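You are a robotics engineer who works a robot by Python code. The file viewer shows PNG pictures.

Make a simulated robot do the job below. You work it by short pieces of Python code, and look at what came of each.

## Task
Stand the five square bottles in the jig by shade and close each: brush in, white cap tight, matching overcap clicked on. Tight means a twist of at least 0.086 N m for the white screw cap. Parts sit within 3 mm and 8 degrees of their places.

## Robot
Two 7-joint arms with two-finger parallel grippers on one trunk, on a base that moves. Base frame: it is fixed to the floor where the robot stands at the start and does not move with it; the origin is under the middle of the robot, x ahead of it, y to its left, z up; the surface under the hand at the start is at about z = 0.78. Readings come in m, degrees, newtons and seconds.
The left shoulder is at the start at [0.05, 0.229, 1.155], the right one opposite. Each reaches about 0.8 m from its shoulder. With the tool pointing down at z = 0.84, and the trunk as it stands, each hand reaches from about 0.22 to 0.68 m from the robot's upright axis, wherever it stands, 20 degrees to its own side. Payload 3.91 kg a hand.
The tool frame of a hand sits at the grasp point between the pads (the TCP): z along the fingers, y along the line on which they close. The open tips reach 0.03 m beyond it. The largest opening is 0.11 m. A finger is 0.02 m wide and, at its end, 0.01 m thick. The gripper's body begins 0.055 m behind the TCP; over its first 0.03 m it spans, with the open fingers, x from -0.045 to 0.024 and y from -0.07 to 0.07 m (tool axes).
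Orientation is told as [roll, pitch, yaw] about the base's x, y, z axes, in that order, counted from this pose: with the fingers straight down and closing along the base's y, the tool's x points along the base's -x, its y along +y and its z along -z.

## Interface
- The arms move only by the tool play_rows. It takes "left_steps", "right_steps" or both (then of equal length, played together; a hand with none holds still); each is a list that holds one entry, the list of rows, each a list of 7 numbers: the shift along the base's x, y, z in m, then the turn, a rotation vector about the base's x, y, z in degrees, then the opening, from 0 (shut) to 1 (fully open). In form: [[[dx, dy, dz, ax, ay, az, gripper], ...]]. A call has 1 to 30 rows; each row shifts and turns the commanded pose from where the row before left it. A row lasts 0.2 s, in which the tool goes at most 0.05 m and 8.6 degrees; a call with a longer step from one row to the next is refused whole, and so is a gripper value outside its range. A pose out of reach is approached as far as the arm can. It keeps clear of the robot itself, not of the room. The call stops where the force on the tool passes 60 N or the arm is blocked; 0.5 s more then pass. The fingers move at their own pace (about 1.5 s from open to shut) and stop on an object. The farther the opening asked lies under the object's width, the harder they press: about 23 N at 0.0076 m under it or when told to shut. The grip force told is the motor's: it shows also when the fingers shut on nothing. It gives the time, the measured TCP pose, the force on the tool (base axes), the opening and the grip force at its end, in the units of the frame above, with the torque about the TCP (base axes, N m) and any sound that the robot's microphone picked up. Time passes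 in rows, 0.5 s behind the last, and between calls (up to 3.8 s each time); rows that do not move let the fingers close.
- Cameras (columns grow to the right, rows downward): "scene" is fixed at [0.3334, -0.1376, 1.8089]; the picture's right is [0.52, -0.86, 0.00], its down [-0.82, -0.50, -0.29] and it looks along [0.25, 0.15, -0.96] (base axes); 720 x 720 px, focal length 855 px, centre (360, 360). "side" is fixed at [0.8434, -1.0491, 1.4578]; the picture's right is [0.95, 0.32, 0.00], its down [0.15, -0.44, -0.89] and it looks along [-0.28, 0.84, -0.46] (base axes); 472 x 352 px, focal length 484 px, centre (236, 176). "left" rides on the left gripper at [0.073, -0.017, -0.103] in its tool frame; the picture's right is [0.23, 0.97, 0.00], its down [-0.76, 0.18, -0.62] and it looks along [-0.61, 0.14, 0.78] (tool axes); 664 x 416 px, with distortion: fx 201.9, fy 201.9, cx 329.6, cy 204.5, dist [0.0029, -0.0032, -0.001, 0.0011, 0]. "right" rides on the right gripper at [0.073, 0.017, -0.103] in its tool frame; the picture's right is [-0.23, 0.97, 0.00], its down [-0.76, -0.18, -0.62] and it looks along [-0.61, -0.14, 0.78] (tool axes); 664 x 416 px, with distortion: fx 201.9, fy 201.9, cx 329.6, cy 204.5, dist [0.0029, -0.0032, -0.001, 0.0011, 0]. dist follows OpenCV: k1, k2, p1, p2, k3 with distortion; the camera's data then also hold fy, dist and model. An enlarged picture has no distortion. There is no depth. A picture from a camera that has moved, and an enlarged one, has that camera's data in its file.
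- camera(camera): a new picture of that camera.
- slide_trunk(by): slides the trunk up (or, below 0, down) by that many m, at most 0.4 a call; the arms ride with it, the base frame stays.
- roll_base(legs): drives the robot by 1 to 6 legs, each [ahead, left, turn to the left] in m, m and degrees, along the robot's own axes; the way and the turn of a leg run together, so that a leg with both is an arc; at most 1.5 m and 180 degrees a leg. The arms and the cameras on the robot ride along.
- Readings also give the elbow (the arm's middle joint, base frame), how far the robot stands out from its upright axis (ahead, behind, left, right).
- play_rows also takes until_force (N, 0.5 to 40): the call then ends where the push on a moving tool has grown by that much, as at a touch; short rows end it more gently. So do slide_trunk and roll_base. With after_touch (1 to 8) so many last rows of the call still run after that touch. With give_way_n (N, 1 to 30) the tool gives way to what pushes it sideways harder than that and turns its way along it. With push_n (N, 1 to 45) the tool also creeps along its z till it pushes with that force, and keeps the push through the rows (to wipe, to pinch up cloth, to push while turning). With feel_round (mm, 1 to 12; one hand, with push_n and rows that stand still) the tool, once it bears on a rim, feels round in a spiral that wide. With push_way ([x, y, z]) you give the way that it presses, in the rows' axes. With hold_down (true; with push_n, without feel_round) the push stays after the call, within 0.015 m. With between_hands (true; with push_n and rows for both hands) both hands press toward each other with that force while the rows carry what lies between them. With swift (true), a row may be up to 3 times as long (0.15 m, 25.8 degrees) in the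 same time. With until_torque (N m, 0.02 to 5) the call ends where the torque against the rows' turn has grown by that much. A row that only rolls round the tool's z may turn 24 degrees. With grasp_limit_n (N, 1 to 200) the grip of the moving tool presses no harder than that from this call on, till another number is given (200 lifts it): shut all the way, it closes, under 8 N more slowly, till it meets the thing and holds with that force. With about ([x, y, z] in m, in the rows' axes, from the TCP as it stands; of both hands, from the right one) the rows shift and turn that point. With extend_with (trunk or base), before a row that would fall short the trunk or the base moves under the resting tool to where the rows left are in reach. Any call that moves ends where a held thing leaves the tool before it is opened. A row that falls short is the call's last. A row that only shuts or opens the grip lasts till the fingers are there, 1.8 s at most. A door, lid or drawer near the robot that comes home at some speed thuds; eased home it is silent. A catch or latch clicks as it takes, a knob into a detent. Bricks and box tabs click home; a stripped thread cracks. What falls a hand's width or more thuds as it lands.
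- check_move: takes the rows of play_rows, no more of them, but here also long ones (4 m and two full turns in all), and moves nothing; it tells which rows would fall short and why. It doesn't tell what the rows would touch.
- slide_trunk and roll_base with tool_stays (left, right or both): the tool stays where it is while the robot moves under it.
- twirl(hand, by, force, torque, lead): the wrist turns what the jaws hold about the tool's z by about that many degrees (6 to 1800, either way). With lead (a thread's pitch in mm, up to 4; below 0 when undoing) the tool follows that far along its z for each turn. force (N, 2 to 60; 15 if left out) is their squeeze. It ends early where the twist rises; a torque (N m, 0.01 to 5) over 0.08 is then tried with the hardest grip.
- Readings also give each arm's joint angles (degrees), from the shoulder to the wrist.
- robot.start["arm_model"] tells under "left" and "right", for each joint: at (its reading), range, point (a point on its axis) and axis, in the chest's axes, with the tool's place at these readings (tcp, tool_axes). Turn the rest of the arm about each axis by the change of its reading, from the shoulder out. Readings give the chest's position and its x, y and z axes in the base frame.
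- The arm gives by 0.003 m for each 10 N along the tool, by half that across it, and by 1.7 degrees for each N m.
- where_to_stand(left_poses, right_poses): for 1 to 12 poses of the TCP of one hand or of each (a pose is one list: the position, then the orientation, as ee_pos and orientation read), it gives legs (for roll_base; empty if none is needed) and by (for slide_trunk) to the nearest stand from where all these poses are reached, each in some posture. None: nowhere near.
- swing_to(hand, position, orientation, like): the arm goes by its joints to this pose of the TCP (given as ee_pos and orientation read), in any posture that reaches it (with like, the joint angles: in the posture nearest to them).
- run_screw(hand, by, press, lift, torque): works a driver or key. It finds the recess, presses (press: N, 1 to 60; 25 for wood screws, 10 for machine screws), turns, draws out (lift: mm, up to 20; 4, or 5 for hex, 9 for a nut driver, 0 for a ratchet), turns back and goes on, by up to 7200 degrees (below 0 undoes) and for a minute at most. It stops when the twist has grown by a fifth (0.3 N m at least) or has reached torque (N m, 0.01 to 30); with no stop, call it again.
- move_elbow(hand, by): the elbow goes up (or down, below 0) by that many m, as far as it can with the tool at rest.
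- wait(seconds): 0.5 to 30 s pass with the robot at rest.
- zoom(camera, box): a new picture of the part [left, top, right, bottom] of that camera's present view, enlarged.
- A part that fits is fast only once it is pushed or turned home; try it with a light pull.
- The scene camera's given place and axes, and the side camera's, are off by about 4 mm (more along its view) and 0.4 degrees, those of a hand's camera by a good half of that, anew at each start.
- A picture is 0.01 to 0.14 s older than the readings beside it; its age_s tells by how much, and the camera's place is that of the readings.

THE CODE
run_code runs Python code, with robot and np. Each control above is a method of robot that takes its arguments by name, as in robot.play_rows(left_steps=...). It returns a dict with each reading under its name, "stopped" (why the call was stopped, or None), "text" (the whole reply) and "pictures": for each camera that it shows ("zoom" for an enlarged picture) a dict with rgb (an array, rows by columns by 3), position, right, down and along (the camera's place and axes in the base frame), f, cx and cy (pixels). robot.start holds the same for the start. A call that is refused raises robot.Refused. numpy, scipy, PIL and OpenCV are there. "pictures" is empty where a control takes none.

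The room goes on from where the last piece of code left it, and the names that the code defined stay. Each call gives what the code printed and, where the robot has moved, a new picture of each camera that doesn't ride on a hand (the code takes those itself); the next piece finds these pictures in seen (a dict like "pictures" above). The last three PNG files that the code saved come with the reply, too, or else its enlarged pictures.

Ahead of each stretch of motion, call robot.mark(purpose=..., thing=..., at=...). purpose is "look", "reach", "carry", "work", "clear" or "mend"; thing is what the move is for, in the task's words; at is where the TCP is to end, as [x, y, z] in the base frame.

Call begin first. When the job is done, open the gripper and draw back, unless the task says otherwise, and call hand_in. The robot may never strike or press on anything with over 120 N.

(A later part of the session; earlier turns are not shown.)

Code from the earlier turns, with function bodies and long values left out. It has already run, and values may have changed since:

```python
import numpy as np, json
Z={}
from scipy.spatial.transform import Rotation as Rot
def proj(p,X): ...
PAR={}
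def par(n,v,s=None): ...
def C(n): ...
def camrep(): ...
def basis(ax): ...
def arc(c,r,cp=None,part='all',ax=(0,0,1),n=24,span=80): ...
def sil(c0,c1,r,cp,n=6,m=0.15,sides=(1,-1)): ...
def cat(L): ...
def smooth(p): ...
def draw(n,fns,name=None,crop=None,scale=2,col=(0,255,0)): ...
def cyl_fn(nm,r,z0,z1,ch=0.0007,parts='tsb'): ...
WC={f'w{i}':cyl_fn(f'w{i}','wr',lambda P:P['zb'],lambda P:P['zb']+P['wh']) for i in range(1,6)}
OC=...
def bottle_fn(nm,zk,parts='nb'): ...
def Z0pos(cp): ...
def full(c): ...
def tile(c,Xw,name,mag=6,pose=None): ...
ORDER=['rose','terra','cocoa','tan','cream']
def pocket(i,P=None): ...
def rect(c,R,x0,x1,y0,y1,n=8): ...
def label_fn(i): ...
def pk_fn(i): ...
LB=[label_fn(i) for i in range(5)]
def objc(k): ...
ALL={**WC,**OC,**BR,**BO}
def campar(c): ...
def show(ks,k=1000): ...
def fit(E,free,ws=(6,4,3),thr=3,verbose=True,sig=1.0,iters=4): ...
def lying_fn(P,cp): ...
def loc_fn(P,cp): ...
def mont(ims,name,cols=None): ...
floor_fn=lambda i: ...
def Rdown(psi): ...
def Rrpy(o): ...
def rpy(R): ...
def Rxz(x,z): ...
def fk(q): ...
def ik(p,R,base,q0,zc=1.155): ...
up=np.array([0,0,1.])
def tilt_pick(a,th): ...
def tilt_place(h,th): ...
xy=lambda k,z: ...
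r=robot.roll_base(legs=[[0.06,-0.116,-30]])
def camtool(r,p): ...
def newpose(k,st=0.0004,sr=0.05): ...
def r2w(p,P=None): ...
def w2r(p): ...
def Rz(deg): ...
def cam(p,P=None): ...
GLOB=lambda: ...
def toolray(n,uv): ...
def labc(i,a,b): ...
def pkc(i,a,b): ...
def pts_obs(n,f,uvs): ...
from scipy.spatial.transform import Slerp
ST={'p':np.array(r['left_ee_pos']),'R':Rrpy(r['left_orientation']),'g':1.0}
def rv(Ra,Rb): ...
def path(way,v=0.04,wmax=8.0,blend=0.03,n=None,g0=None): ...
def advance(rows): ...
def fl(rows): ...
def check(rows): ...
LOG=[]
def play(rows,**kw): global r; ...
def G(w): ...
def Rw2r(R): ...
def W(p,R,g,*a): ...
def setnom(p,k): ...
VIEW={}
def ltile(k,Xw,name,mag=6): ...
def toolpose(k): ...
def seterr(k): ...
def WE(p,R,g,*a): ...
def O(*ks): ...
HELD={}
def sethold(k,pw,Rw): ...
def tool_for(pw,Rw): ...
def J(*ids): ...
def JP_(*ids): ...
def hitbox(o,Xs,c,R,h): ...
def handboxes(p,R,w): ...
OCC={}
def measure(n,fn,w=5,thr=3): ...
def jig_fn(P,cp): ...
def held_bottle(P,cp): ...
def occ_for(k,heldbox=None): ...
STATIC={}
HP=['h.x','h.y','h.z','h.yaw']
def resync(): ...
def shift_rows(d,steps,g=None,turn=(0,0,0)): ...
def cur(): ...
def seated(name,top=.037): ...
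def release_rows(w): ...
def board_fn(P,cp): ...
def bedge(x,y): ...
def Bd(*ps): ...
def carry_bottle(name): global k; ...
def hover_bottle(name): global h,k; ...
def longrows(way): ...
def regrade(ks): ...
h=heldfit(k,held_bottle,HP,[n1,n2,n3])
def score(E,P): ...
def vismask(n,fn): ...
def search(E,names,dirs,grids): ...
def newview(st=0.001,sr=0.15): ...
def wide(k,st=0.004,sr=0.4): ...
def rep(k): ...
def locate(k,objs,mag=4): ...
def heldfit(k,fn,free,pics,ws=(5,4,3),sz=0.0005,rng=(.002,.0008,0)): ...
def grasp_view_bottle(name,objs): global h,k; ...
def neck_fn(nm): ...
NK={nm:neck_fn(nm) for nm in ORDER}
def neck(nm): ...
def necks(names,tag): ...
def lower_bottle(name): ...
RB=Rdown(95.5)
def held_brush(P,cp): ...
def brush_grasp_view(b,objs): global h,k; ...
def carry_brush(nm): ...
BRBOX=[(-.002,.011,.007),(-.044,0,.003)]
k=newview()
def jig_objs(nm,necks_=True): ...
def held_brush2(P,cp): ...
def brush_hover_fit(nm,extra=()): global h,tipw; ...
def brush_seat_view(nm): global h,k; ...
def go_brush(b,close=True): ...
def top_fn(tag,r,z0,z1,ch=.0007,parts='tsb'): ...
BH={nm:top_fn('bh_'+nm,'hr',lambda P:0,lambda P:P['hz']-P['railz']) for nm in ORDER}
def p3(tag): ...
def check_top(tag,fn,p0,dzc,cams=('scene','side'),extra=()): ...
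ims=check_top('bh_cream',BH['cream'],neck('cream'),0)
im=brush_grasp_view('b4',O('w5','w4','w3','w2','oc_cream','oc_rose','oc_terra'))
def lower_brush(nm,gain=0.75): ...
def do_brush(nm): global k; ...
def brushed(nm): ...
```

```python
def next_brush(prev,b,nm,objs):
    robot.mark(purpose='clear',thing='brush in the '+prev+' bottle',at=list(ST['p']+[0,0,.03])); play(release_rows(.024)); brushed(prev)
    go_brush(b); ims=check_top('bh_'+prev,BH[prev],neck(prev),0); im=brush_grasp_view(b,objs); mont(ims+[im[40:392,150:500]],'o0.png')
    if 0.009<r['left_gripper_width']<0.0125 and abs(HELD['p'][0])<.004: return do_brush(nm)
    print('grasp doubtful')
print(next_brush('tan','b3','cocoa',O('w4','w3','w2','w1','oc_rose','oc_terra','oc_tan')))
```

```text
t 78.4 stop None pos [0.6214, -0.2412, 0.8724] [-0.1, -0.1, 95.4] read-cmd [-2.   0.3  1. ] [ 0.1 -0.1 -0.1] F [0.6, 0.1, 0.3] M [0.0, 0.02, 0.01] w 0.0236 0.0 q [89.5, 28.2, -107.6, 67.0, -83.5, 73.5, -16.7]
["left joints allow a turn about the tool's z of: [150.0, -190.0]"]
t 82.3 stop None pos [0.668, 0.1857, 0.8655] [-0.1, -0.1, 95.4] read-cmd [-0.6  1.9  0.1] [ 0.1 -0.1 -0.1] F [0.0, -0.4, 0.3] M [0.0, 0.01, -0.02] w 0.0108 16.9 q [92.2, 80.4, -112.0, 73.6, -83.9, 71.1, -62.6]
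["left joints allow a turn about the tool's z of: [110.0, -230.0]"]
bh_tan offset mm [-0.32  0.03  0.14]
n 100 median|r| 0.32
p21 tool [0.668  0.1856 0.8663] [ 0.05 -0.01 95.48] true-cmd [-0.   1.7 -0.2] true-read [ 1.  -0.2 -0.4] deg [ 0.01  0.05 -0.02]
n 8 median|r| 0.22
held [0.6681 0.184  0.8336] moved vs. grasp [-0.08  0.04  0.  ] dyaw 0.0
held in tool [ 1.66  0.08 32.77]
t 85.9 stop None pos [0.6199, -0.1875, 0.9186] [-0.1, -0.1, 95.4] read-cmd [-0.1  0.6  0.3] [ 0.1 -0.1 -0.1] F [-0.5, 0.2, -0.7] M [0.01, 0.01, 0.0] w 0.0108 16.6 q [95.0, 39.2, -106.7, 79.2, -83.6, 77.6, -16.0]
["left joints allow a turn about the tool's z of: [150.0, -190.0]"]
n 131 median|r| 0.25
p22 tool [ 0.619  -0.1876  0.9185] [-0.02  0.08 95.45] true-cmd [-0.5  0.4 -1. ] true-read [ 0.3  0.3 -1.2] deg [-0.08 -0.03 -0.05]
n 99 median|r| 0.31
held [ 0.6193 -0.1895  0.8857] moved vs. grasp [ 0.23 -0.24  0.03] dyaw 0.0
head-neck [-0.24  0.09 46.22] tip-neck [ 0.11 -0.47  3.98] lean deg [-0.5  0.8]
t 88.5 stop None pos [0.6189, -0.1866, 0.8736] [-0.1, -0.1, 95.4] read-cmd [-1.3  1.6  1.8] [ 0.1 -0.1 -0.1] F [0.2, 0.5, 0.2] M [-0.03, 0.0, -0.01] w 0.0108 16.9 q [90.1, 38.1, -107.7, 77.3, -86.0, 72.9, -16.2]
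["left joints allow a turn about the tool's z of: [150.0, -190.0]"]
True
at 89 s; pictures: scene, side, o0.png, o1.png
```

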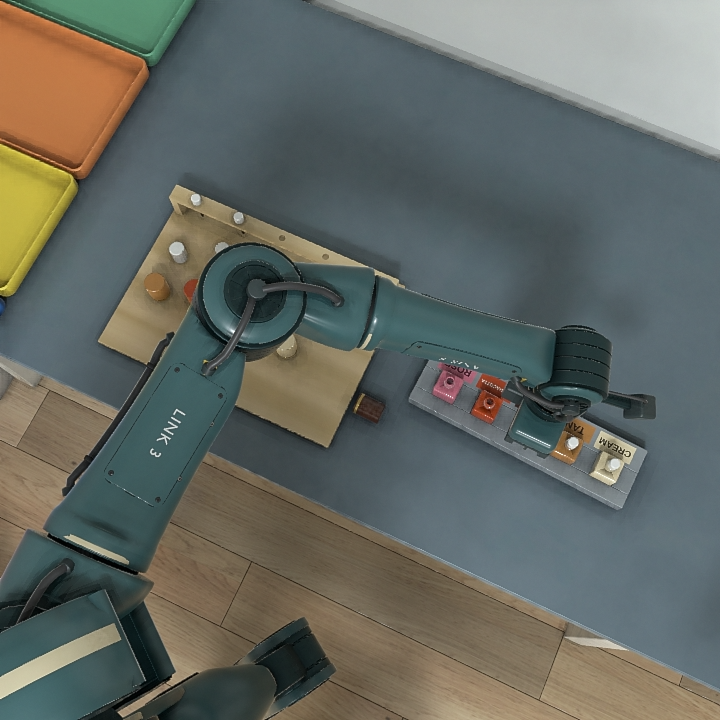

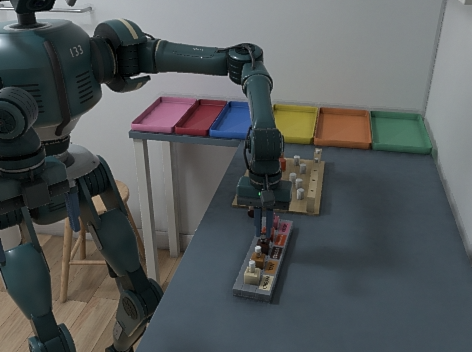

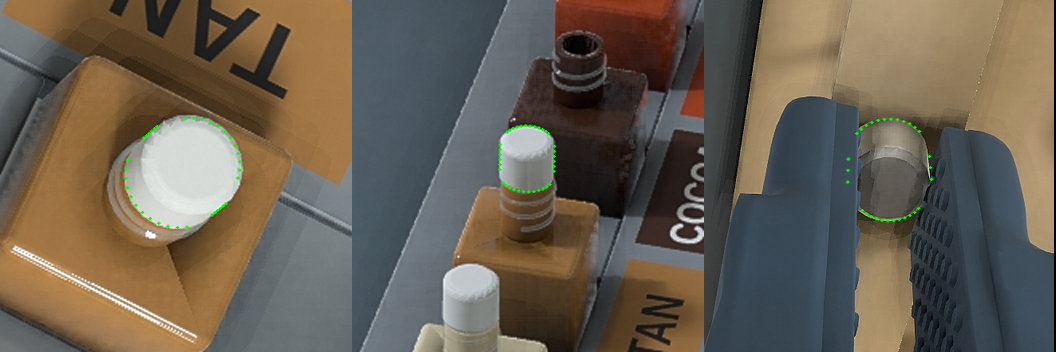

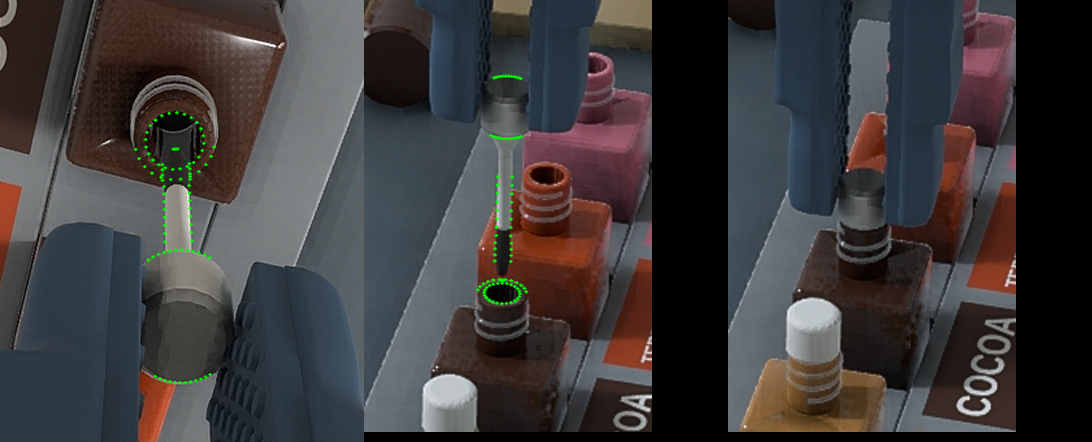

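```python
ST['p']=ST['p']+[-.0005,.001,-.0006]
print(next_brush('cocoa','b2','terra',O('w3','w2','w1','oc_rose','oc_terra','oc_tan')))
```

```text
t 89.1 stop None pos [0.6189, -0.1866, 0.8734] [-0.1, -0.1, 95.4] read-cmd [-0.8  0.6  2.2] [ 0.1 -0.1 -0.1] F [-0.6, 0.1, 0.2] M [-0.02, 0.0, 0.04] w 0.0238 0.1 q [90.1, 38.1, -107.7, 77.3, -86.0, 72.9, -16.2]
["left joints allow a turn about the tool's z of: [150.0, -190.0]"]
t 93.0 stop None pos [0.662, 0.243, 0.8688] [-0.1, -0.1, 95.4] read-cmd [ 0.2 -0.3  3.4] [ 0.1 -0.1 -0.1] F [-0.4, -0.6, -0.5] M [-0.02, 0.04, 0.04] w 0.0105 16.2 q [91.4, 84.8, -110.8, 69.5, -82.9, 71.8, -71.2]
["left joints allow a turn about the tool's z of: [100.0, -240.0]"]
bh_cocoa offset mm [-0.52  0.21  0.13]
n 113 median|r| 0.52
p23 tool [0.6606 0.243  0.868 ] [ 0.07 -0.07 95.47] true-cmd [-0.6 -0.4  1.5] true-read [ 0.1 -0.1 -1.3] deg [ 0.06  0.07 -0.03]
n 7 median|r| 0.22
held [0.6606 0.2434 0.8336] moved vs. grasp [0.03 0.03 0.  ] dyaw 0.0
held in tool [-0.3  -0.03 34.46]
t 96.7 stop None pos [0.6173, -0.1404, 0.9205] [-0.1, -0.1, 95.4] read-cmd [ 0.3 -1.6  0.5] [ 0.1 -0.1 -0.1] F [0.4, 0.4, 0.6] M [0.01, 0.02, -0.02] w 0.0105 15.9 q [94.9, 47.8, -106.1, 86.2, -85.9, 77.9, -17.2]
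["left joints allow a turn about the tool's z of: [150.0, -190.0]"]
n 130 median|r| 0.23
p24 tool [ 0.6163 -0.1396  0.9208] [ 0.02  0.06 95.42] true-cmd [-0.2 -0.9 -0.3] true-read [ 0.1  0.2 -0.6] deg [-0.06  0.02 -0.08]
n 102 median|r| 0.28
held [ 0.6163 -0.1394  0.8861] moved vs. grasp [ 0.02 -0.04 -0.32] dyaw 0.0
head-neck [-0.17 -0.96 46.57] tip-neck [ 0.16 -1.51  4.33] lean deg [-0.4  0.7]
t 99.2 stop None pos [0.6168, -0.1387, 0.8758] [-0.1, -0.1, 95.4] read-cmd [-0.3 -0.6  2.7] [ 0.1 -0.1 -0.1] F [-0.2, 0.1, 0.9] M [0.0, -0.08, 0.01] w 0.0104 16.2 q [89.8, 46.8, -107.2, 84.4, -88.5, 72.8, -17.3]
["left joints allow a turn about the tool's z of: [150.0, -190.0]"]
True
at 99 s; pictures: scene, side, o0.png, o1.png
```

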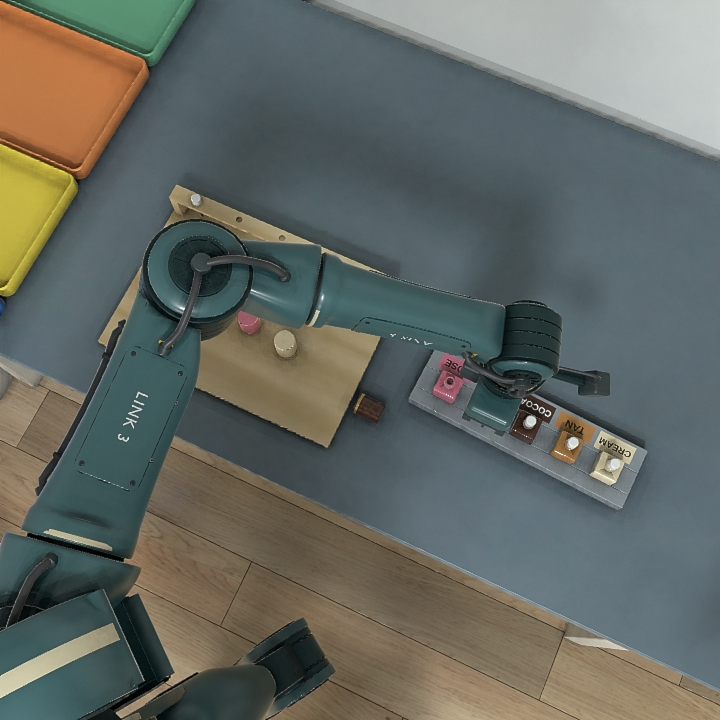

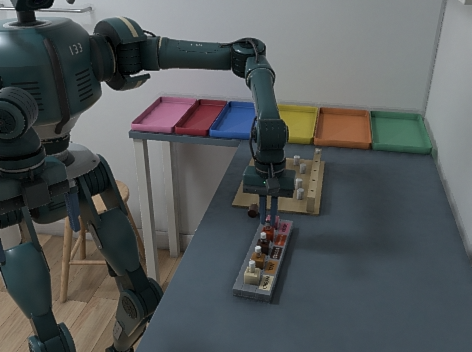

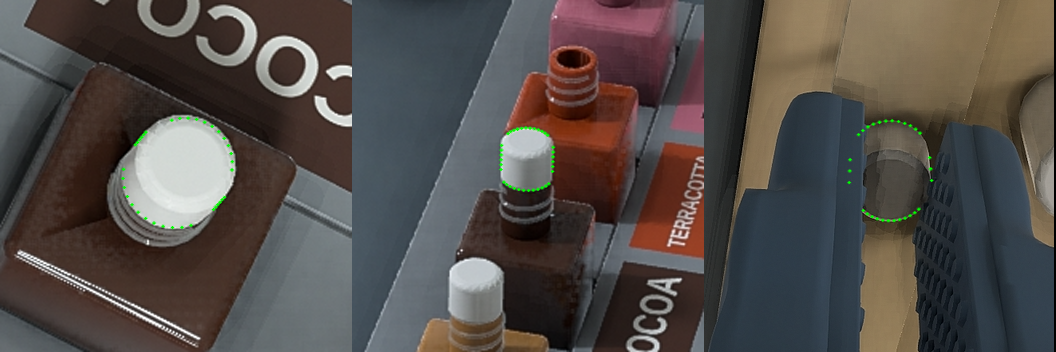

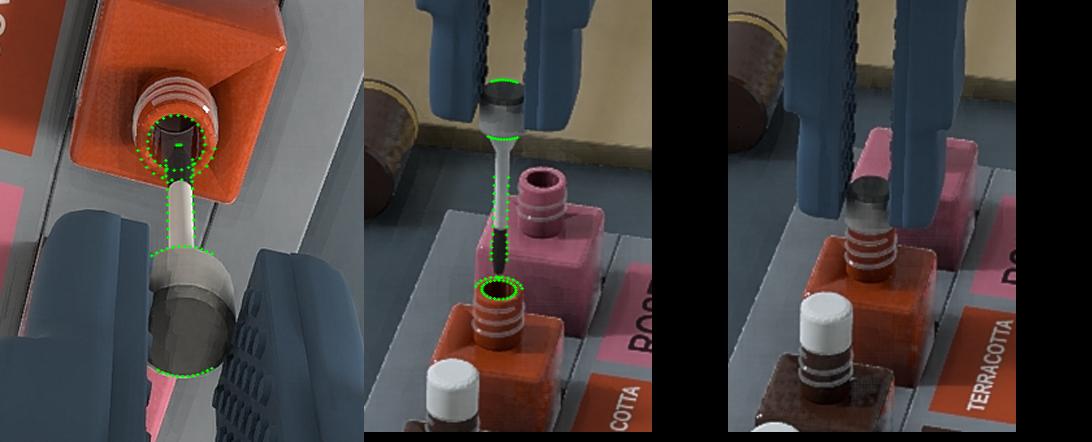

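```python
ST['p']=ST['p']+[0,-.0005,.0009]
print(next_brush('terra','b1','rose',O('w2','w1','oc_terra','oc_tan')))
```

```text
t 99.8 stop None pos [0.6167, -0.1387, 0.8757] [-0.1, -0.1, 95.4] read-cmd [-0.4 -0.1  1.7] [ 0.1 -0.1 -0.1] F [0.6, -0.1, -1.3] M [0.02, 0.01, 0.02] w 0.0248 0.0 q [89.8, 46.8, -107.2, 84.4, -88.5, 72.8, -17.2]
["left joints allow a turn about the tool's z of: [150.0, -190.0]"]
t 103.5 stop None pos [0.6541, 0.3021, 0.8663] [-0.1, -0.1, 95.4] read-cmd [-0.8 -0.8  0.9] [ 0.1 -0.1 -0.1] F [0.0, 0.3, 0.5] M [-0.03, -0.02, -0.02] w 0.0109 17.4 q [82.9, 87.0, -104.3, 61.5, -79.8, 71.0, -82.0]
["left joints allow a turn about the tool's z of: [90.0, -250.0]"]
bh_terra offset mm [-0.19  0.37  0.13]
n 119 median|r| 0.51
p25 tool [0.6538 0.3033 0.8669] [ 0.07  0.04 95.42] true-cmd [-0.5  0.3  0.3] true-read [ 0.9  0.7 -0.3] deg [-0.05  0.07 -0.08]
n 7 median|r| 0.31
held [0.6537 0.3028 0.8336] moved vs. grasp [-0.07 -0.18  0.  ] dyaw 0.0
held in tool [ 0.45  0.09 33.32]
t 107.1 stop None pos [0.6128, -0.0855, 0.9187] [-0.1, -0.1, 95.4] read-cmd [-1.5  0.6 -0.2] [ 0.1 -0.1 -0.1] F [-0.1, 0.4, -0.6] M [0.02, 0.02, 0.02] w 0.0108 17.3 q [88.5, 57.9, -97.0, 92.7, -91.3, 81.8, -19.7]
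["left joints allow a turn about the tool's z of: [150.0, -190.0]"]
n 116 median|r| 0.26
p26 tool [ 0.6116 -0.0854  0.9183] [-0.01  0.09 95.47] true-cmd [-2.2  0.6 -1.8] true-read [-0.  -0.1 -0.8] deg [-0.09 -0.02 -0.03]
n 100 median|r| 0.31
held [ 0.6119 -0.0863  0.8854] moved vs. grasp [ 0.41 -0.36  0.38] dyaw 0.0
head-neck [-1.75  0.16 45.86] tip-neck [-0.7   0.21  3.63] lean deg [-1.4 -0.1]
t 109.6 stop None pos [0.6149, -0.0869, 0.8722] [0.0, -0.1, 95.4] read-cmd [-0.7 -0.7 -0.5] [ 0.1  0.  -0.1] F [0.0, 0.4, 0.7] M [0.04, 0.0, 0.01] w 0.0108 17.3 q [83.5, 56.4, -98.3, 90.1, -93.8, 76.4, -20.3]
["left joints allow a turn about the tool's z of: [150.0, -190.0]"]
True
at 110 s; pictures: scene, side, o0.png, o1.png
```

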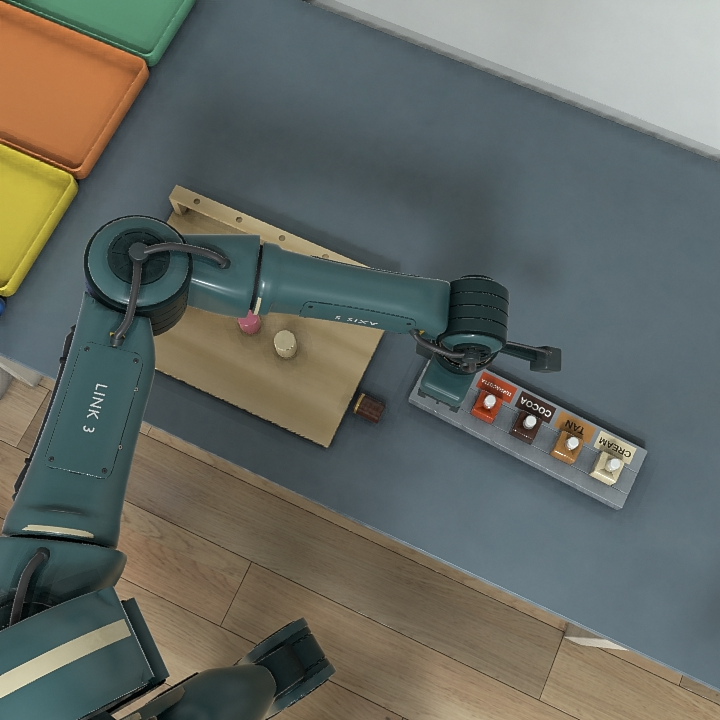

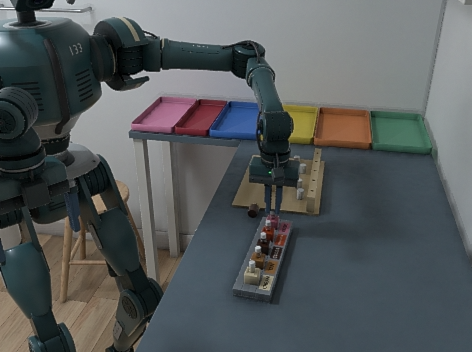

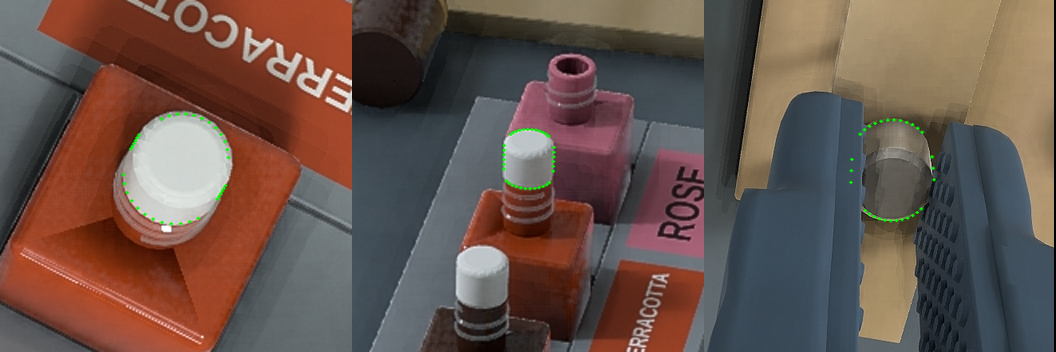

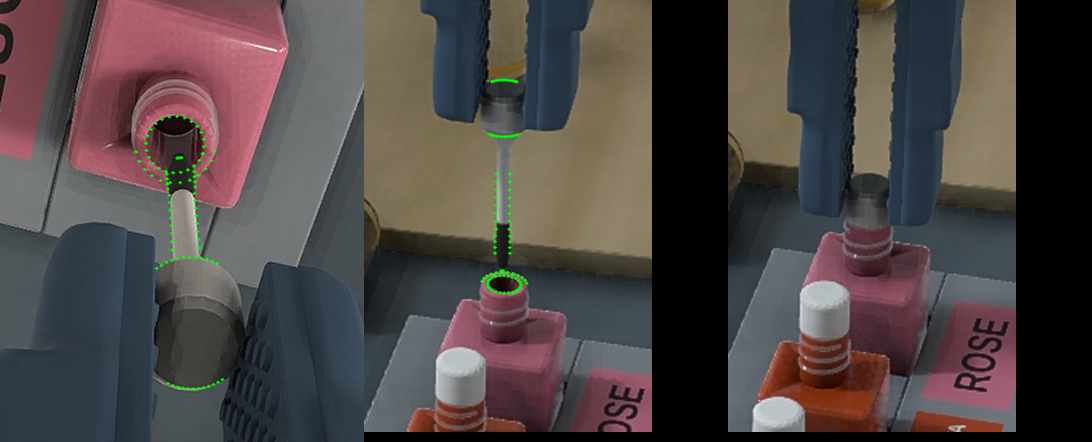

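```python
print(np.array([list(l['chest position'])+list(l['robot x, y, heading']) for l in LOG[-14:]]))
old={j:xy(j,0) for j in list(WC)+list(OC)}
ks=list(WC)+list(OC); E=[(tile('side',objc(j),f'M{j}'),ALL[j]) for j in['w5','oc_cream']]+[(tile('scene',objc(j),f'Ms{j}'),ALL[j]) for j in['oc_cream']]
sv=dict(PAR)
fit(E,['oc_cream.x','oc_cream.y'],ws=(8,5,3)); print((xy('oc_cream',0)-old['oc_cream'])*1000)
PAR.update(sv)
n=tile('scene',bedge(0.02,0.0),'Mb'); n0='a3'
u,v=proj(C(n),bedge(0,0)).astype(int); u0,v0=proj(C(n0),bedge(0,0)).astype(int)
n4='p24_held'; u4,v4=proj(C(n4),neck('terra')-up*.006).astype(int)
def pitch_fn(P,cp): return cat([arc(neck('terra')-up*z,0.0063,cp,'near',span=12,n=6) for z in np.arange(0,.0126,.0025)])
mont([draw(n,[board_fn],scale=2,crop=(u-100,v-130,u+100,v+70)),draw(n0,[board_fn],scale=2,crop=(u0-100,v0-130,u0+100,v0+70)),draw(n4,[pitch_fn],scale=4,crop=(u4-50,v4-50,u4+50,v4+50))],'o1.png')
```

```text
[[  0.0273  -0.1286   1.1554   0.0276  -0.1276 -30.2   ]
 [  0.0272  -0.1286   1.1554   0.0276  -0.1276 -30.2   ]
 [  0.0272  -0.1286   1.1554   0.0276  -0.1276 -30.2   ]
 [  0.0273  -0.1274   1.1555   0.0276  -0.1276 -30.2   ]
 [  0.0278  -0.1289   1.154    0.0276  -0.1276 -30.2   ]
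 [  0.0277  -0.1289   1.154    0.0276  -0.1276 -30.2   ]
 [  0.0277  -0.1289   1.154    0.0276  -0.1276 -30.2   ]
 [  0.0277  -0.1289   1.1545   0.0276  -0.1276 -30.2   ]
 [  0.0269  -0.1274   1.1602   0.0276  -0.1276 -30.2   ]
 [  0.0269  -0.1274   1.1602   0.0276  -0.1276 -30.2   ]
 [  0.0269  -0.1274   1.1602   0.0276  -0.1276 -30.2   ]
 [  0.0269  -0.1274   1.1602   0.0276  -0.1276 -30.2   ]
 [  0.0269  -0.1274   1.1598   0.0276  -0.1276 -30.2   ]
 [  0.0269  -0.1274   1.1598   0.0276  -0.1276 -30.2   ]]
n 35 median|r| 0.25
[-0.5201  0.2518  0.    ]
at 110 s; pictures: o1.png
```

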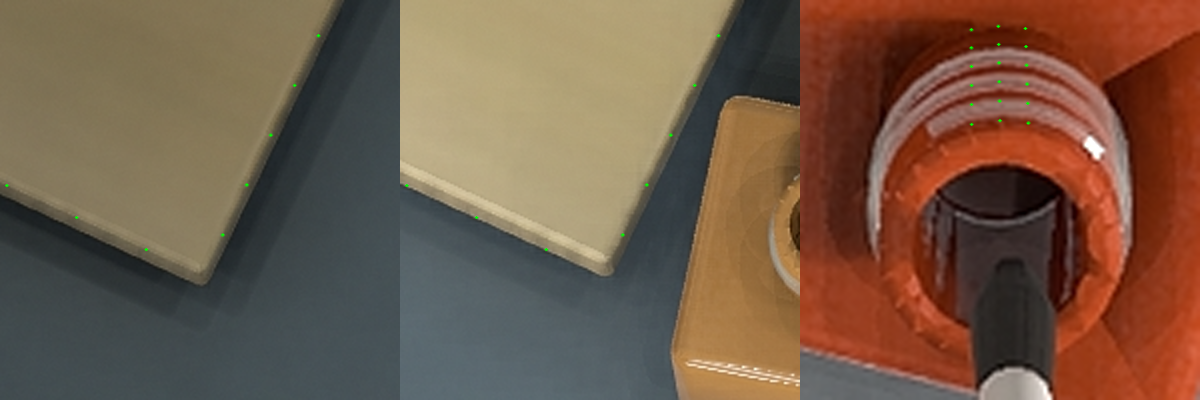

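```python
ST['p']=ST['p']+[-.0005,0,-.0003]
for j in list(WC)+list(OC): PAR[j+'.x']-=0.0006
robot.mark(purpose='clear',thing='brush in the rose bottle',at=list(ST['p']+[0,0,.03])); play(release_rows(.024)); brushed('rose')
def go_cap(j,psi,zc=.905,close=False,hg=0.007,w=.032,dz0=None):
    p,R=cur(); Rg=Rdown(psi); gp=xy(j,PAR['zb']+hg+0.03); g=G(w); sl=Slerp([0,1],Rot.from_matrix([R,Rg]))
    rows=path([W([p[0],p[1],zc-.004],R,g,.02),W((p+gp)/2*[1,1,0]+[0,0,zc+.003],sl(.5).as_matrix(),g,.045),W([gp[0],gp[1],0.885],Rg,g,.045),W(gp+[0,0,.02],Rg,g,.02),W(gp,Rg,g,.012)])
    robot.mark(purpose='reach',thing='white cap' if j[0]=='w' else 'overcap',at=list(w2r(gp))); play(rows); return gp
gp=go_cap('w5',186.5)
k=newview(); occ_for(k)
draw(k,list(WC.values())+list(OC.values())+[jig_fn,board_fn],'o1.png',scale=2,crop=(0,0,664,280))
```

```text
t 110.2 stop None pos [0.6147, -0.087, 0.8721] [0.0, -0.1, 95.4] read-cmd [-0.4 -0.8 -0.3] [ 0.1  0.  -0.1] F [0.3, -0.3, -0.7] M [-0.03, 0.01, -0.01] w 0.0239 0.0 q [83.5, 56.4, -98.3, 90.1, -93.8, 76.4, -20.3]
["left joints allow a turn about the tool's z of: [150.0, -190.0]"]
t 114.1 stop None pos [0.648, 0.0913, 0.8263] [0.2, -0.1, -173.8] read-cmd [ 0.6 -0.5  0.4] [-0.2  0.1 -0.3] F [0.1, -0.1, -0.3] M [0.0, 0.01, -0.04] w 0.0318 0.0 q [76.3, 74.0, -98.9, 82.1, -90.7, 67.6, 44.7]
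["left joints allow a turn about the tool's z of: [210.0, -120.0]"]
at 114 s; pictures: scene, side, o1.png
```

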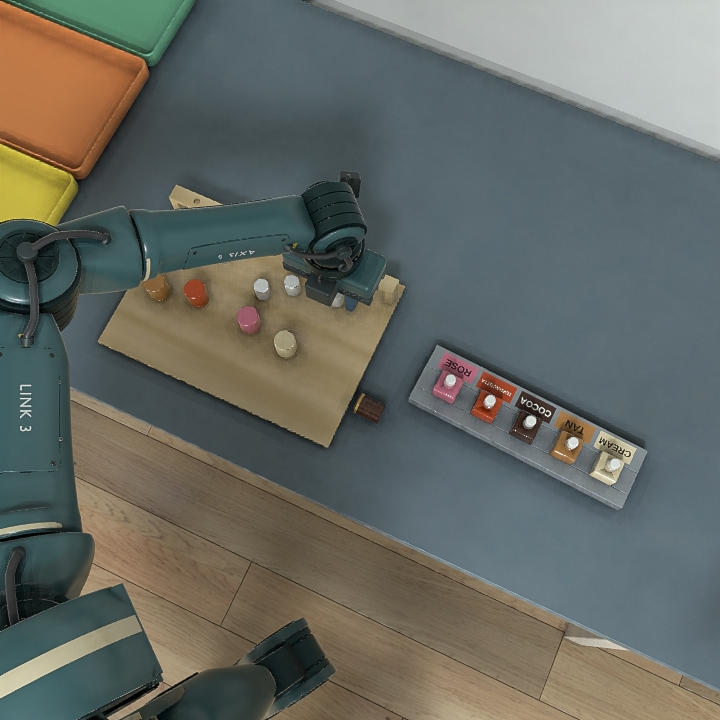

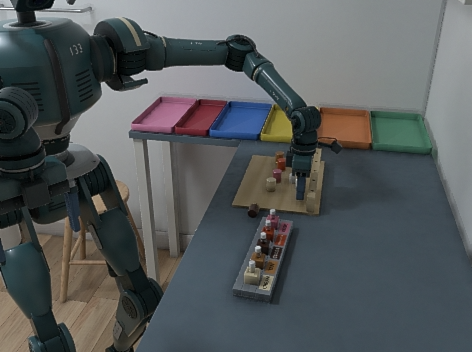

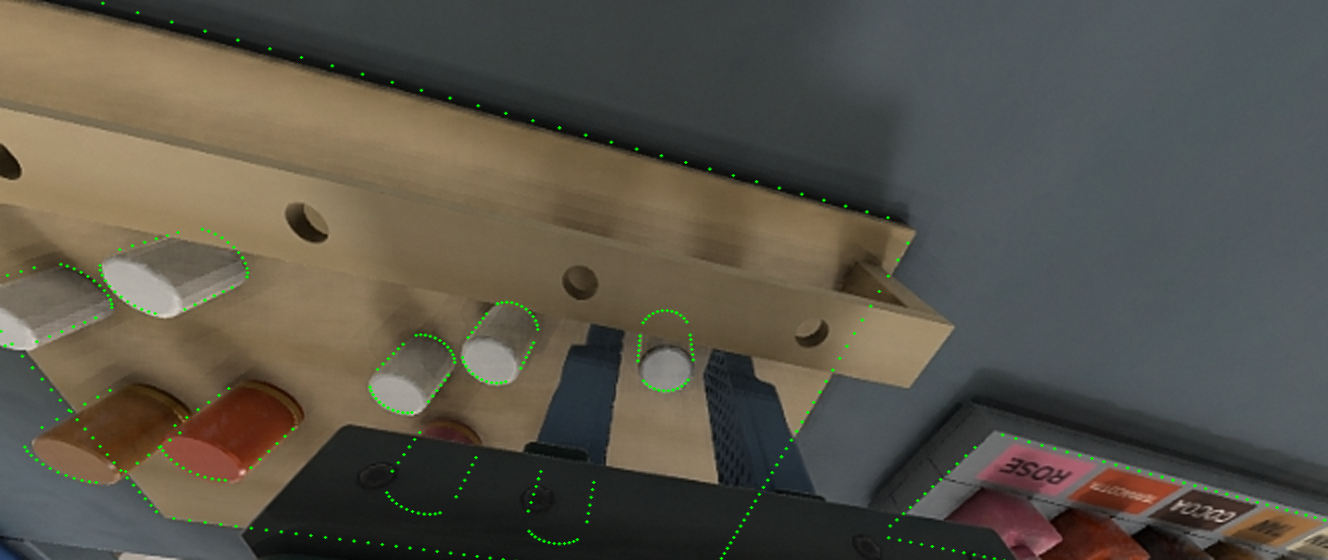

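```python
rc=(xy('b1',0)+xy('b5',0))/2+[-.0008,0,PAR['railz']-.003]; STATIC['rail']=(rc,Rz(PAR['byaw']),np.array([.0092,.15,.0045]),'rail'); occ_for(k)
def fixed_tiles(objs,tag,cams=('scene','side')):
    E=[]
    for nm,f,c in objs:
        for cm in cams:
            n=tile(cm,c,f'{tag}{cm}_{nm}'); Z[n]['occ']=handboxes(*cur(),r['left_gripper_width'])+list(STATIC.values()); E.append((n,f))
    return E
def refit_jig(tag,ids=range(5)):
    j0=[PAR[a] for a in('jx','jy','jyaw')]; E=fixed_tiles(J(*ids),tag); E+=[(n,jig_fn) for n,_ in E]
    fit(E,['jx','jy','jyaw'],ws=(6,4,3),verbose=False); print('jig moved',np.round((np.array([PAR[a] for a in('jx','jy','jyaw')])-j0)*[1000,1000,1],2)); return E
refit_jig('R1')
ims=[]
for nm in ORDER: ims+=check_top('bh_'+nm,BH[nm],neck(nm),0)
old={j:xy(j,0) for j in list(WC)+list(OC)}
js=['w3','w4','oc_cream','oc_rose','oc_terra']
E=fixed_tiles(O(*js),'R1',cams=('scene',)); fit(E,[j+a for j in js for a in('.x','.y')],ws=(6,4,3))
for j in js: print(j,np.round((xy(j,0)-old[j])*1000,2))
dm=np.median([xy(j,0)-old[j] for j in js],0)
for j in['w1','w2','w5','oc_tan']: PAR[j+'.x']+=dm[0]; PAR[j+'.y']+=dm[1]
E=locate(k,O('w3','w4','w2','oc_terra')+J(0,1))
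def cap_fn(rk,hk):
    def fn(P,cp):
        c=np.array([P['h.x'],P['h.y'],P['h.z']]); ax=HELD['Rw'][:,2]+[P['h.a'],P['h.b'],0]; ax=ax/np.linalg.norm(ax); top=c+ax*P[hk]
        return cat([arc(top,P[rk]-.0007,cp,'far',ax=ax,span=60),arc(c,P[rk],cp,'near',ax=ax,span=60),sil(c,top,P[rk],cp,n=6)])
    fn.own='held'; return fn
held_cap=cap_fn('wr','wh'); held_oc=cap_fn('or','oh')
def cap_rel(j,fn):
    global h
    n1=ltile(k,objc(j),'held',5); p,R=toolpose(k); HELD['R']=R.T; HELD['p']=R.T@(xy(j,PAR['zb'])-p); par('h.a',0,.01); par('h.b',0,.01)
    h=heldfit(k,fn,HP[:2],[n1],rng=(.0016,.0016,0)); sethold(k,h,HELD['Rw']); return draw(n1,[fn],scale=1)[30:382,150:502]
im=cap_rel('w5',held_cap)
mont([ims[0],ims[1],im],'o1.png')
```

```text
jig moved [0.15 0.03 0.  ]
bh_rose offset mm [ 0.24 -0.12  0.16]
bh_terra offset mm [-0.19  0.37  0.12]
bh_cocoa offset mm [-0.51  0.22  0.14]
bh_tan offset mm [-0.32  0.03  0.15]
bh_cream offset mm [-0.81  0.51 -0.07]
n 110 median|r| 0.25
w3 [-0.19 -0.29  0.  ]
w4 [-0.29 -0.53  0.  ]
oc_cream [0.07 0.25 0.  ]
oc_rose [-0.25 -0.52  0.  ]
oc_terra [0.07 0.04 0.  ]
n 114 median|r| 0.5
p27 tool [0.646  0.0918 0.827 ] [   0.05   -0.03 -173.54] true-cmd [-0.9 -0.1 -0.1] true-read [-0.7  0.6 -0.5] deg [-0.05  0.02 -0.04]
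n 21 median|r| 0.43
held [0.6458 0.0922 0.7901] moved vs. grasp [-0.83  0.57 -0.  ] dyaw 0.0
held in tool [-0.11 -0.41 36.9 ]
at 114 s; pictures: o1.png
```

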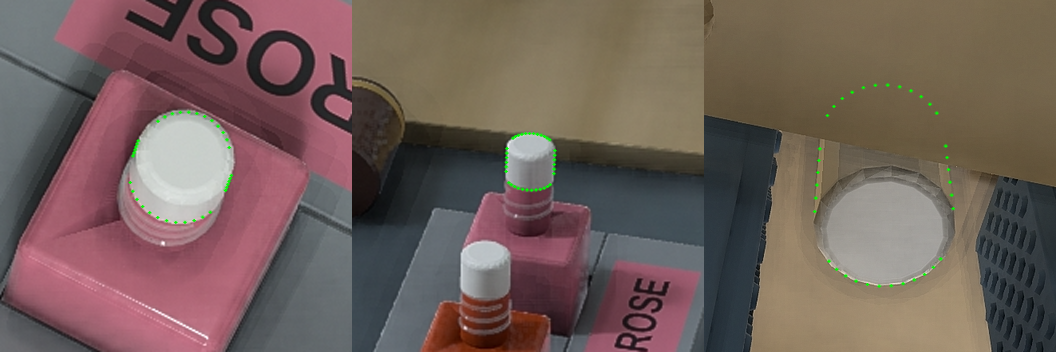

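```python
HH=PAR['hz']-PAR['railz']
def head(nm): return p3('bh_'+nm)*[1,1,0]+[0,0,neck(nm)[2]+HH]
def close_on(w,what):
    robot.mark(purpose='reach',thing=what,at=list(ST['p'])); play([[0]*6+[G(w)]])
def carry_cap(nm,psi,top,what,zc=.868,gap=.004):
    p0,R0_=cur(); g=ST['g']; Rg=Rdown(psi); tp=top+up*gap-Rg@HELD['p']; z=zc+HELD['p'][2]; sl=Slerp([0,1],Rot.from_matrix([R0_,Rg]))
    rows=path([W(p0+[0,0,.045],R0_,g,.02),W([p0[0],p0[1],z-.005],R0_,g,.03),W((p0+tp)/2*[1,1,0]+[0,0,z+.004],sl(.5).as_matrix(),g,.04),W([tp[0],tp[1],z],Rg,g,.04),W(tp,Rg,g,.008)])
    robot.mark(purpose='carry',thing=what,at=list(w2r(tp-[0,0,.02]))); play(rows)
CAPBOX=[(-.001,.026,.0105)]
def cap_hover(nm,fn,box,target):
    global k,h
    k=newview(); occ_for(k,box); i=ORDER.index(nm); ids=[j for j in range(i-2,i+3) if 0<=j<5]
    locate(k,J(*ids)+[('jig',jig_fn,pocket(i)+[.03,0,0])])
    n1=ltile(k,target+up*.008,'held',5); n2=tile('side',target+up*.005,f'{k}_side'); n3=tile('scene',target+up*.005,f'{k}_scene'); par('h.a',0,.012); par('h.b',0,.012)
    Z[n2]['occ']=OCC[k]
    h=heldfit(k,fn,HP[:3]+['h.a','h.b'],[n1],rng=(.0012,.0004,0),sz=.0003); ax=HELD['Rw'][:,2]+[PAR['h.a'],PAR['h.b'],0]
    print('cap-target',np.round((h-target)*1000,2),'lean',np.round(np.degrees(ax[:2]),1))
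    return [draw(n1,[fn,BH[nm]]+LB,scale=1.3,crop=(160,20,520,380)),draw(n2,[fn,BH[nm]],scale=1.7,crop=(130,40,350,310))]
close_on(.009,'white cap'); HELD['p'][1]=0
carry_cap('cream',186.5,head('cream'),'white cap for the cream bottle')
mont(cap_hover('cream',held_cap,CAPBOX,head('cream')),'o1.png')
```

```text
t 114.8 stop None pos [0.6479, 0.0912, 0.8262] [0.2, -0.1, -173.8] read-cmd [ 0.5 -0.6  0.3] [-0.2  0.1 -0.3] F [-0.6, -0.3, -0.2] M [-0.01, -0.02, -0.03] w 0.0183 20.0 q [76.3, 74.0, -98.9, 82.2, -90.7, 67.6, 44.7]
["left joints allow a turn about the tool's z of: [210.0, -120.0]"]
t 118.2 stop None pos [0.6253, -0.2945, 0.8872] [0.3, 0.0, -173.8] read-cmd [ 0.1 -0.8 -1.7] [-0.3 -0.  -0.3] F [0.0, 0.9, 0.4] M [0.03, -0.03, 0.0] w 0.0183 19.2 q [83.5, 18.8, -94.3, 53.8, -91.2, 81.1, 71.5]
["left joints allow a turn about the tool's z of: [240.0, -100.0]"]
n 117 median|r| 0.03
p28 tool [ 0.6251 -0.2945  0.8882] [   0.06   -0.02 -173.73] true-cmd [ 0.3 -1.  -1.9] true-read [-0.3 -0.5 -0.4] deg [-0.06  0.01 -0.23]
n 15 median|r| 0.76
held [ 0.6254 -0.2943  0.8515] moved vs. grasp [0.44 0.26 0.15] dyaw 0.0
cap-target [ 0.77 -0.76  2.27] lean [-0.7 -0.3]
at 118 s; pictures: scene, side, o1.png
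```

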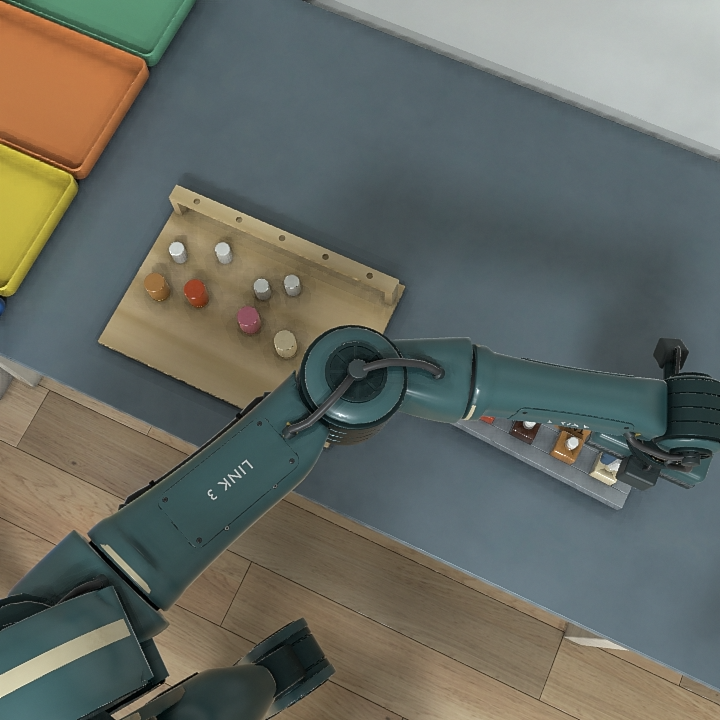

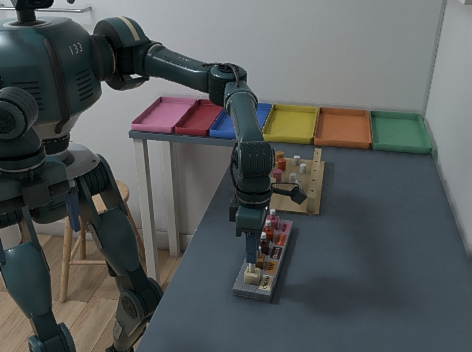

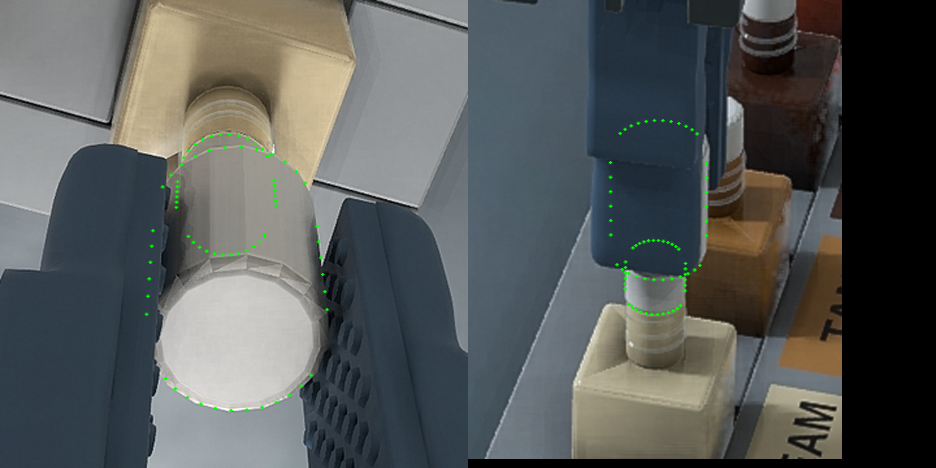

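```python
def lower_cap(nm,target,depth,what,f=5,gain=.8):
    p,R=toolpose(k); hm=(h+p+R@HELD['p'])/2; d=(target-hm)*gain; z0=ST['p'][2]; h0=h[2]
    n=int(np.ceil((depth+h[2]-target[2])/.003)); rows=shift_rows(d,[-.0003]+[-.003]*n)
    robot.mark(purpose='carry',thing=what,at=list(ST['p']+[d[0],d[1],target[2]-h[2]-depth+.004]))
    play(rows,until_force=f)
    if r['stopped']: resync()
    zr=VIEW[k]['read'][2]; zb_=h0+(ST['p'][2]-zr); print('bottom over neck top, mm',round((zb_-neck(nm)[2])*1000,1)); return zb_-neck(nm)[2]
lower_cap('cream',head('cream'),0.022,'white cap onto the cream bottle')
def cap_look(nm,fn,box):
    global k,h
    k=newview(); occ_for(k,box); i=ORDER.index(nm); ids=[j for j in range(i-2,i+3) if 0<=j<5]
    locate(k,J(*ids)+[('jig',jig_fn,pocket(i)+[.03,0,0])])
    n1=ltile(k,neck(nm),'held',5); n2=tile('side',neck(nm),f'{k}_side'); par('h.a',0,.012); par('h.b',0,.012)
    h=heldfit(k,fn,HP[:3]+['h.a','h.b'],[n1],rng=(.0012,.0004,0),sz=.0003); print('cap-neck',np.round((h-p3('bh_'+nm))*1000,2))
    return [draw(n1,[fn],scale=1.3,crop=(160,20,520,380)),draw(n2,[fn],scale=1.7,crop=(130,40,350,310))]
mont(cap_look('cream',held_cap,CAPBOX),'o1.png')
```

```text
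t 120.8 stop stopped in row 10 (left hand): the force on the tool changed by as much as was asked; the commanded pose now lies on the row's line, as far along as the tool got pos [0.6254, -0.2926, 0.8685] [0.3, 0.0, -173.8] read-cmd [0.6 0.4 6.9] [-0.3 -0.  -0.3] F [0.4, 0.0, -0.1] M [0.03, 0.0, -0.03] w 0.0183 19.8 q [81.6, 18.2, -94.7, 52.6, -91.9, 79.2, 71.1]
["left joints allow a turn about the tool's z of: [240.0, -100.0]", "stopped in row 10 (left hand): the force on the tool changed by as much as was asked; the commanded pose now lies on the row's line, as far along as the tool got"]
bottom over neck top, mm -7.1
n 112 median|r| 0.16
p29 tool [ 0.6245 -0.2938  0.868 ] [   0.11    0.02 -173.66] true-cmd [ 0.2 -1.7 -1.5] true-read [ 0.2 -1.7 -1.5] deg [-0.11 -0.03 -0.16]
n 14 median|r| 0.34
held [ 0.625  -0.2935  0.8313] moved vs. grasp [0.62 0.38 0.22] dyaw 0.0
cap-neck [ 0.43  0.11 -8.12]
at 121 s; pictures: scene, side, o1.png
```

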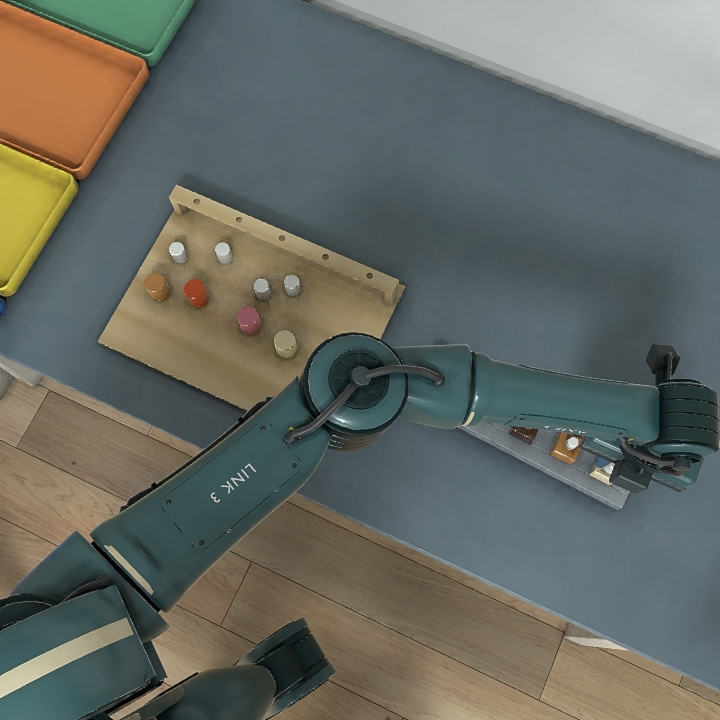

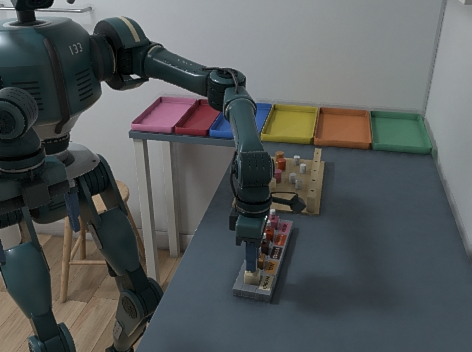

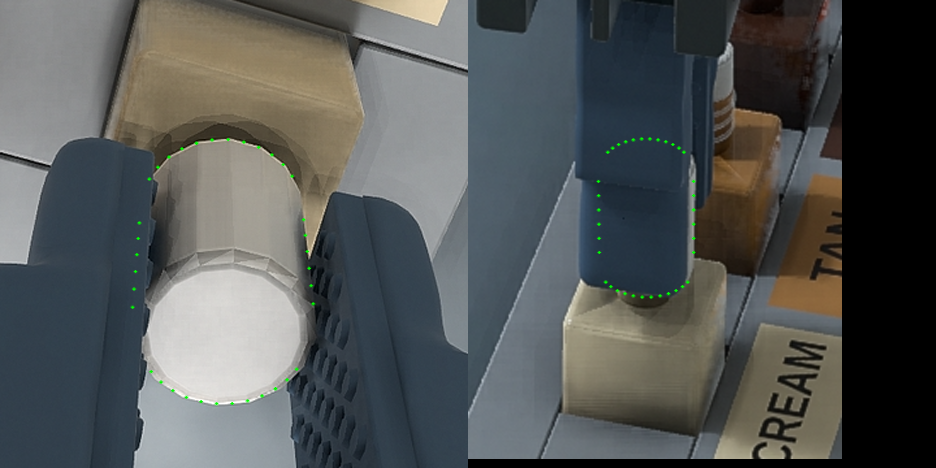

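```python
robot.mark(purpose='work',thing='white cap of the cream bottle',at=list(ST['p']-[0,0,.003]))
r=robot.twirl(hand='left',by=720,force=15,torque=0.12,lead=3.0); LOG.append(r); print(r['text'])
ST['R']=Rrpy(r['left_orientation']); ST['g']=G(r['left_gripper_width']); resync()
k=newview(); n1=ltile(k,neck('cream'),'held',5); n2=tile('side',neck('cream'),f'{k}_side')
mont([draw(n1,LB,scale=1),draw(n2,LB,scale=1.2)],'o1.png')
```

```text
time: 152.8
left_ee_pos: [0.625, -0.2931, 0.8654]
left_orientation: [0.0, 0.2, 39.2]
left_wrist_force: [-0.1, 0.2, -0.9]
left_mean force: [-0.07, -0.04, 0.16]
left_moment: [-0.01, -0.04, -0.01]
left_gripper_width: 0.0295
left_gripper_force: 0.1
left_joint angles: [79.9, 18.0, -91.9, 52.0, -94.3, 80.1, -76.5]
left_elbow: [0.481, -0.0363, 1.1089]
right_ee_pos: [0.3429, -0.5444, 1.0284]
right_orientation: [0.0, -0.1, -29.9]
right_wrist_force: [-0.3, 0.2, 0.5]
right_mean force: [-0.01, -0.02, -0.08]
right_moment: [-0.01, 0.0, -0.01]
right_gripper_width: 0.1102
right_gripper_force: 0.1
right_joint angles: [74.1, 38.6, -56.9, 96.6, -100.6, 113.8, -127.8]
right_elbow: [0.0813, -0.6331, 1.1034]
trunk travel left (down, up): [-0.38, 0.123]
robot x, y, heading: [0.0276, -0.1276, -30.2]
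stands out: [0.662, 0.295, 0.369, 0.483]
chest position: [0.0275, -0.128, 1.1607]
chest axes: [[0.8672, -0.4979, 0.0], [0.4979, 0.8672, 0.0], [0.0, 0.0, 1.0]]
fingers rolled: 530.0
strokes: 5
stopped: the twist at the wrist rose to the torque asked for
at 153 s; pictures: scene, side, o1.png
```

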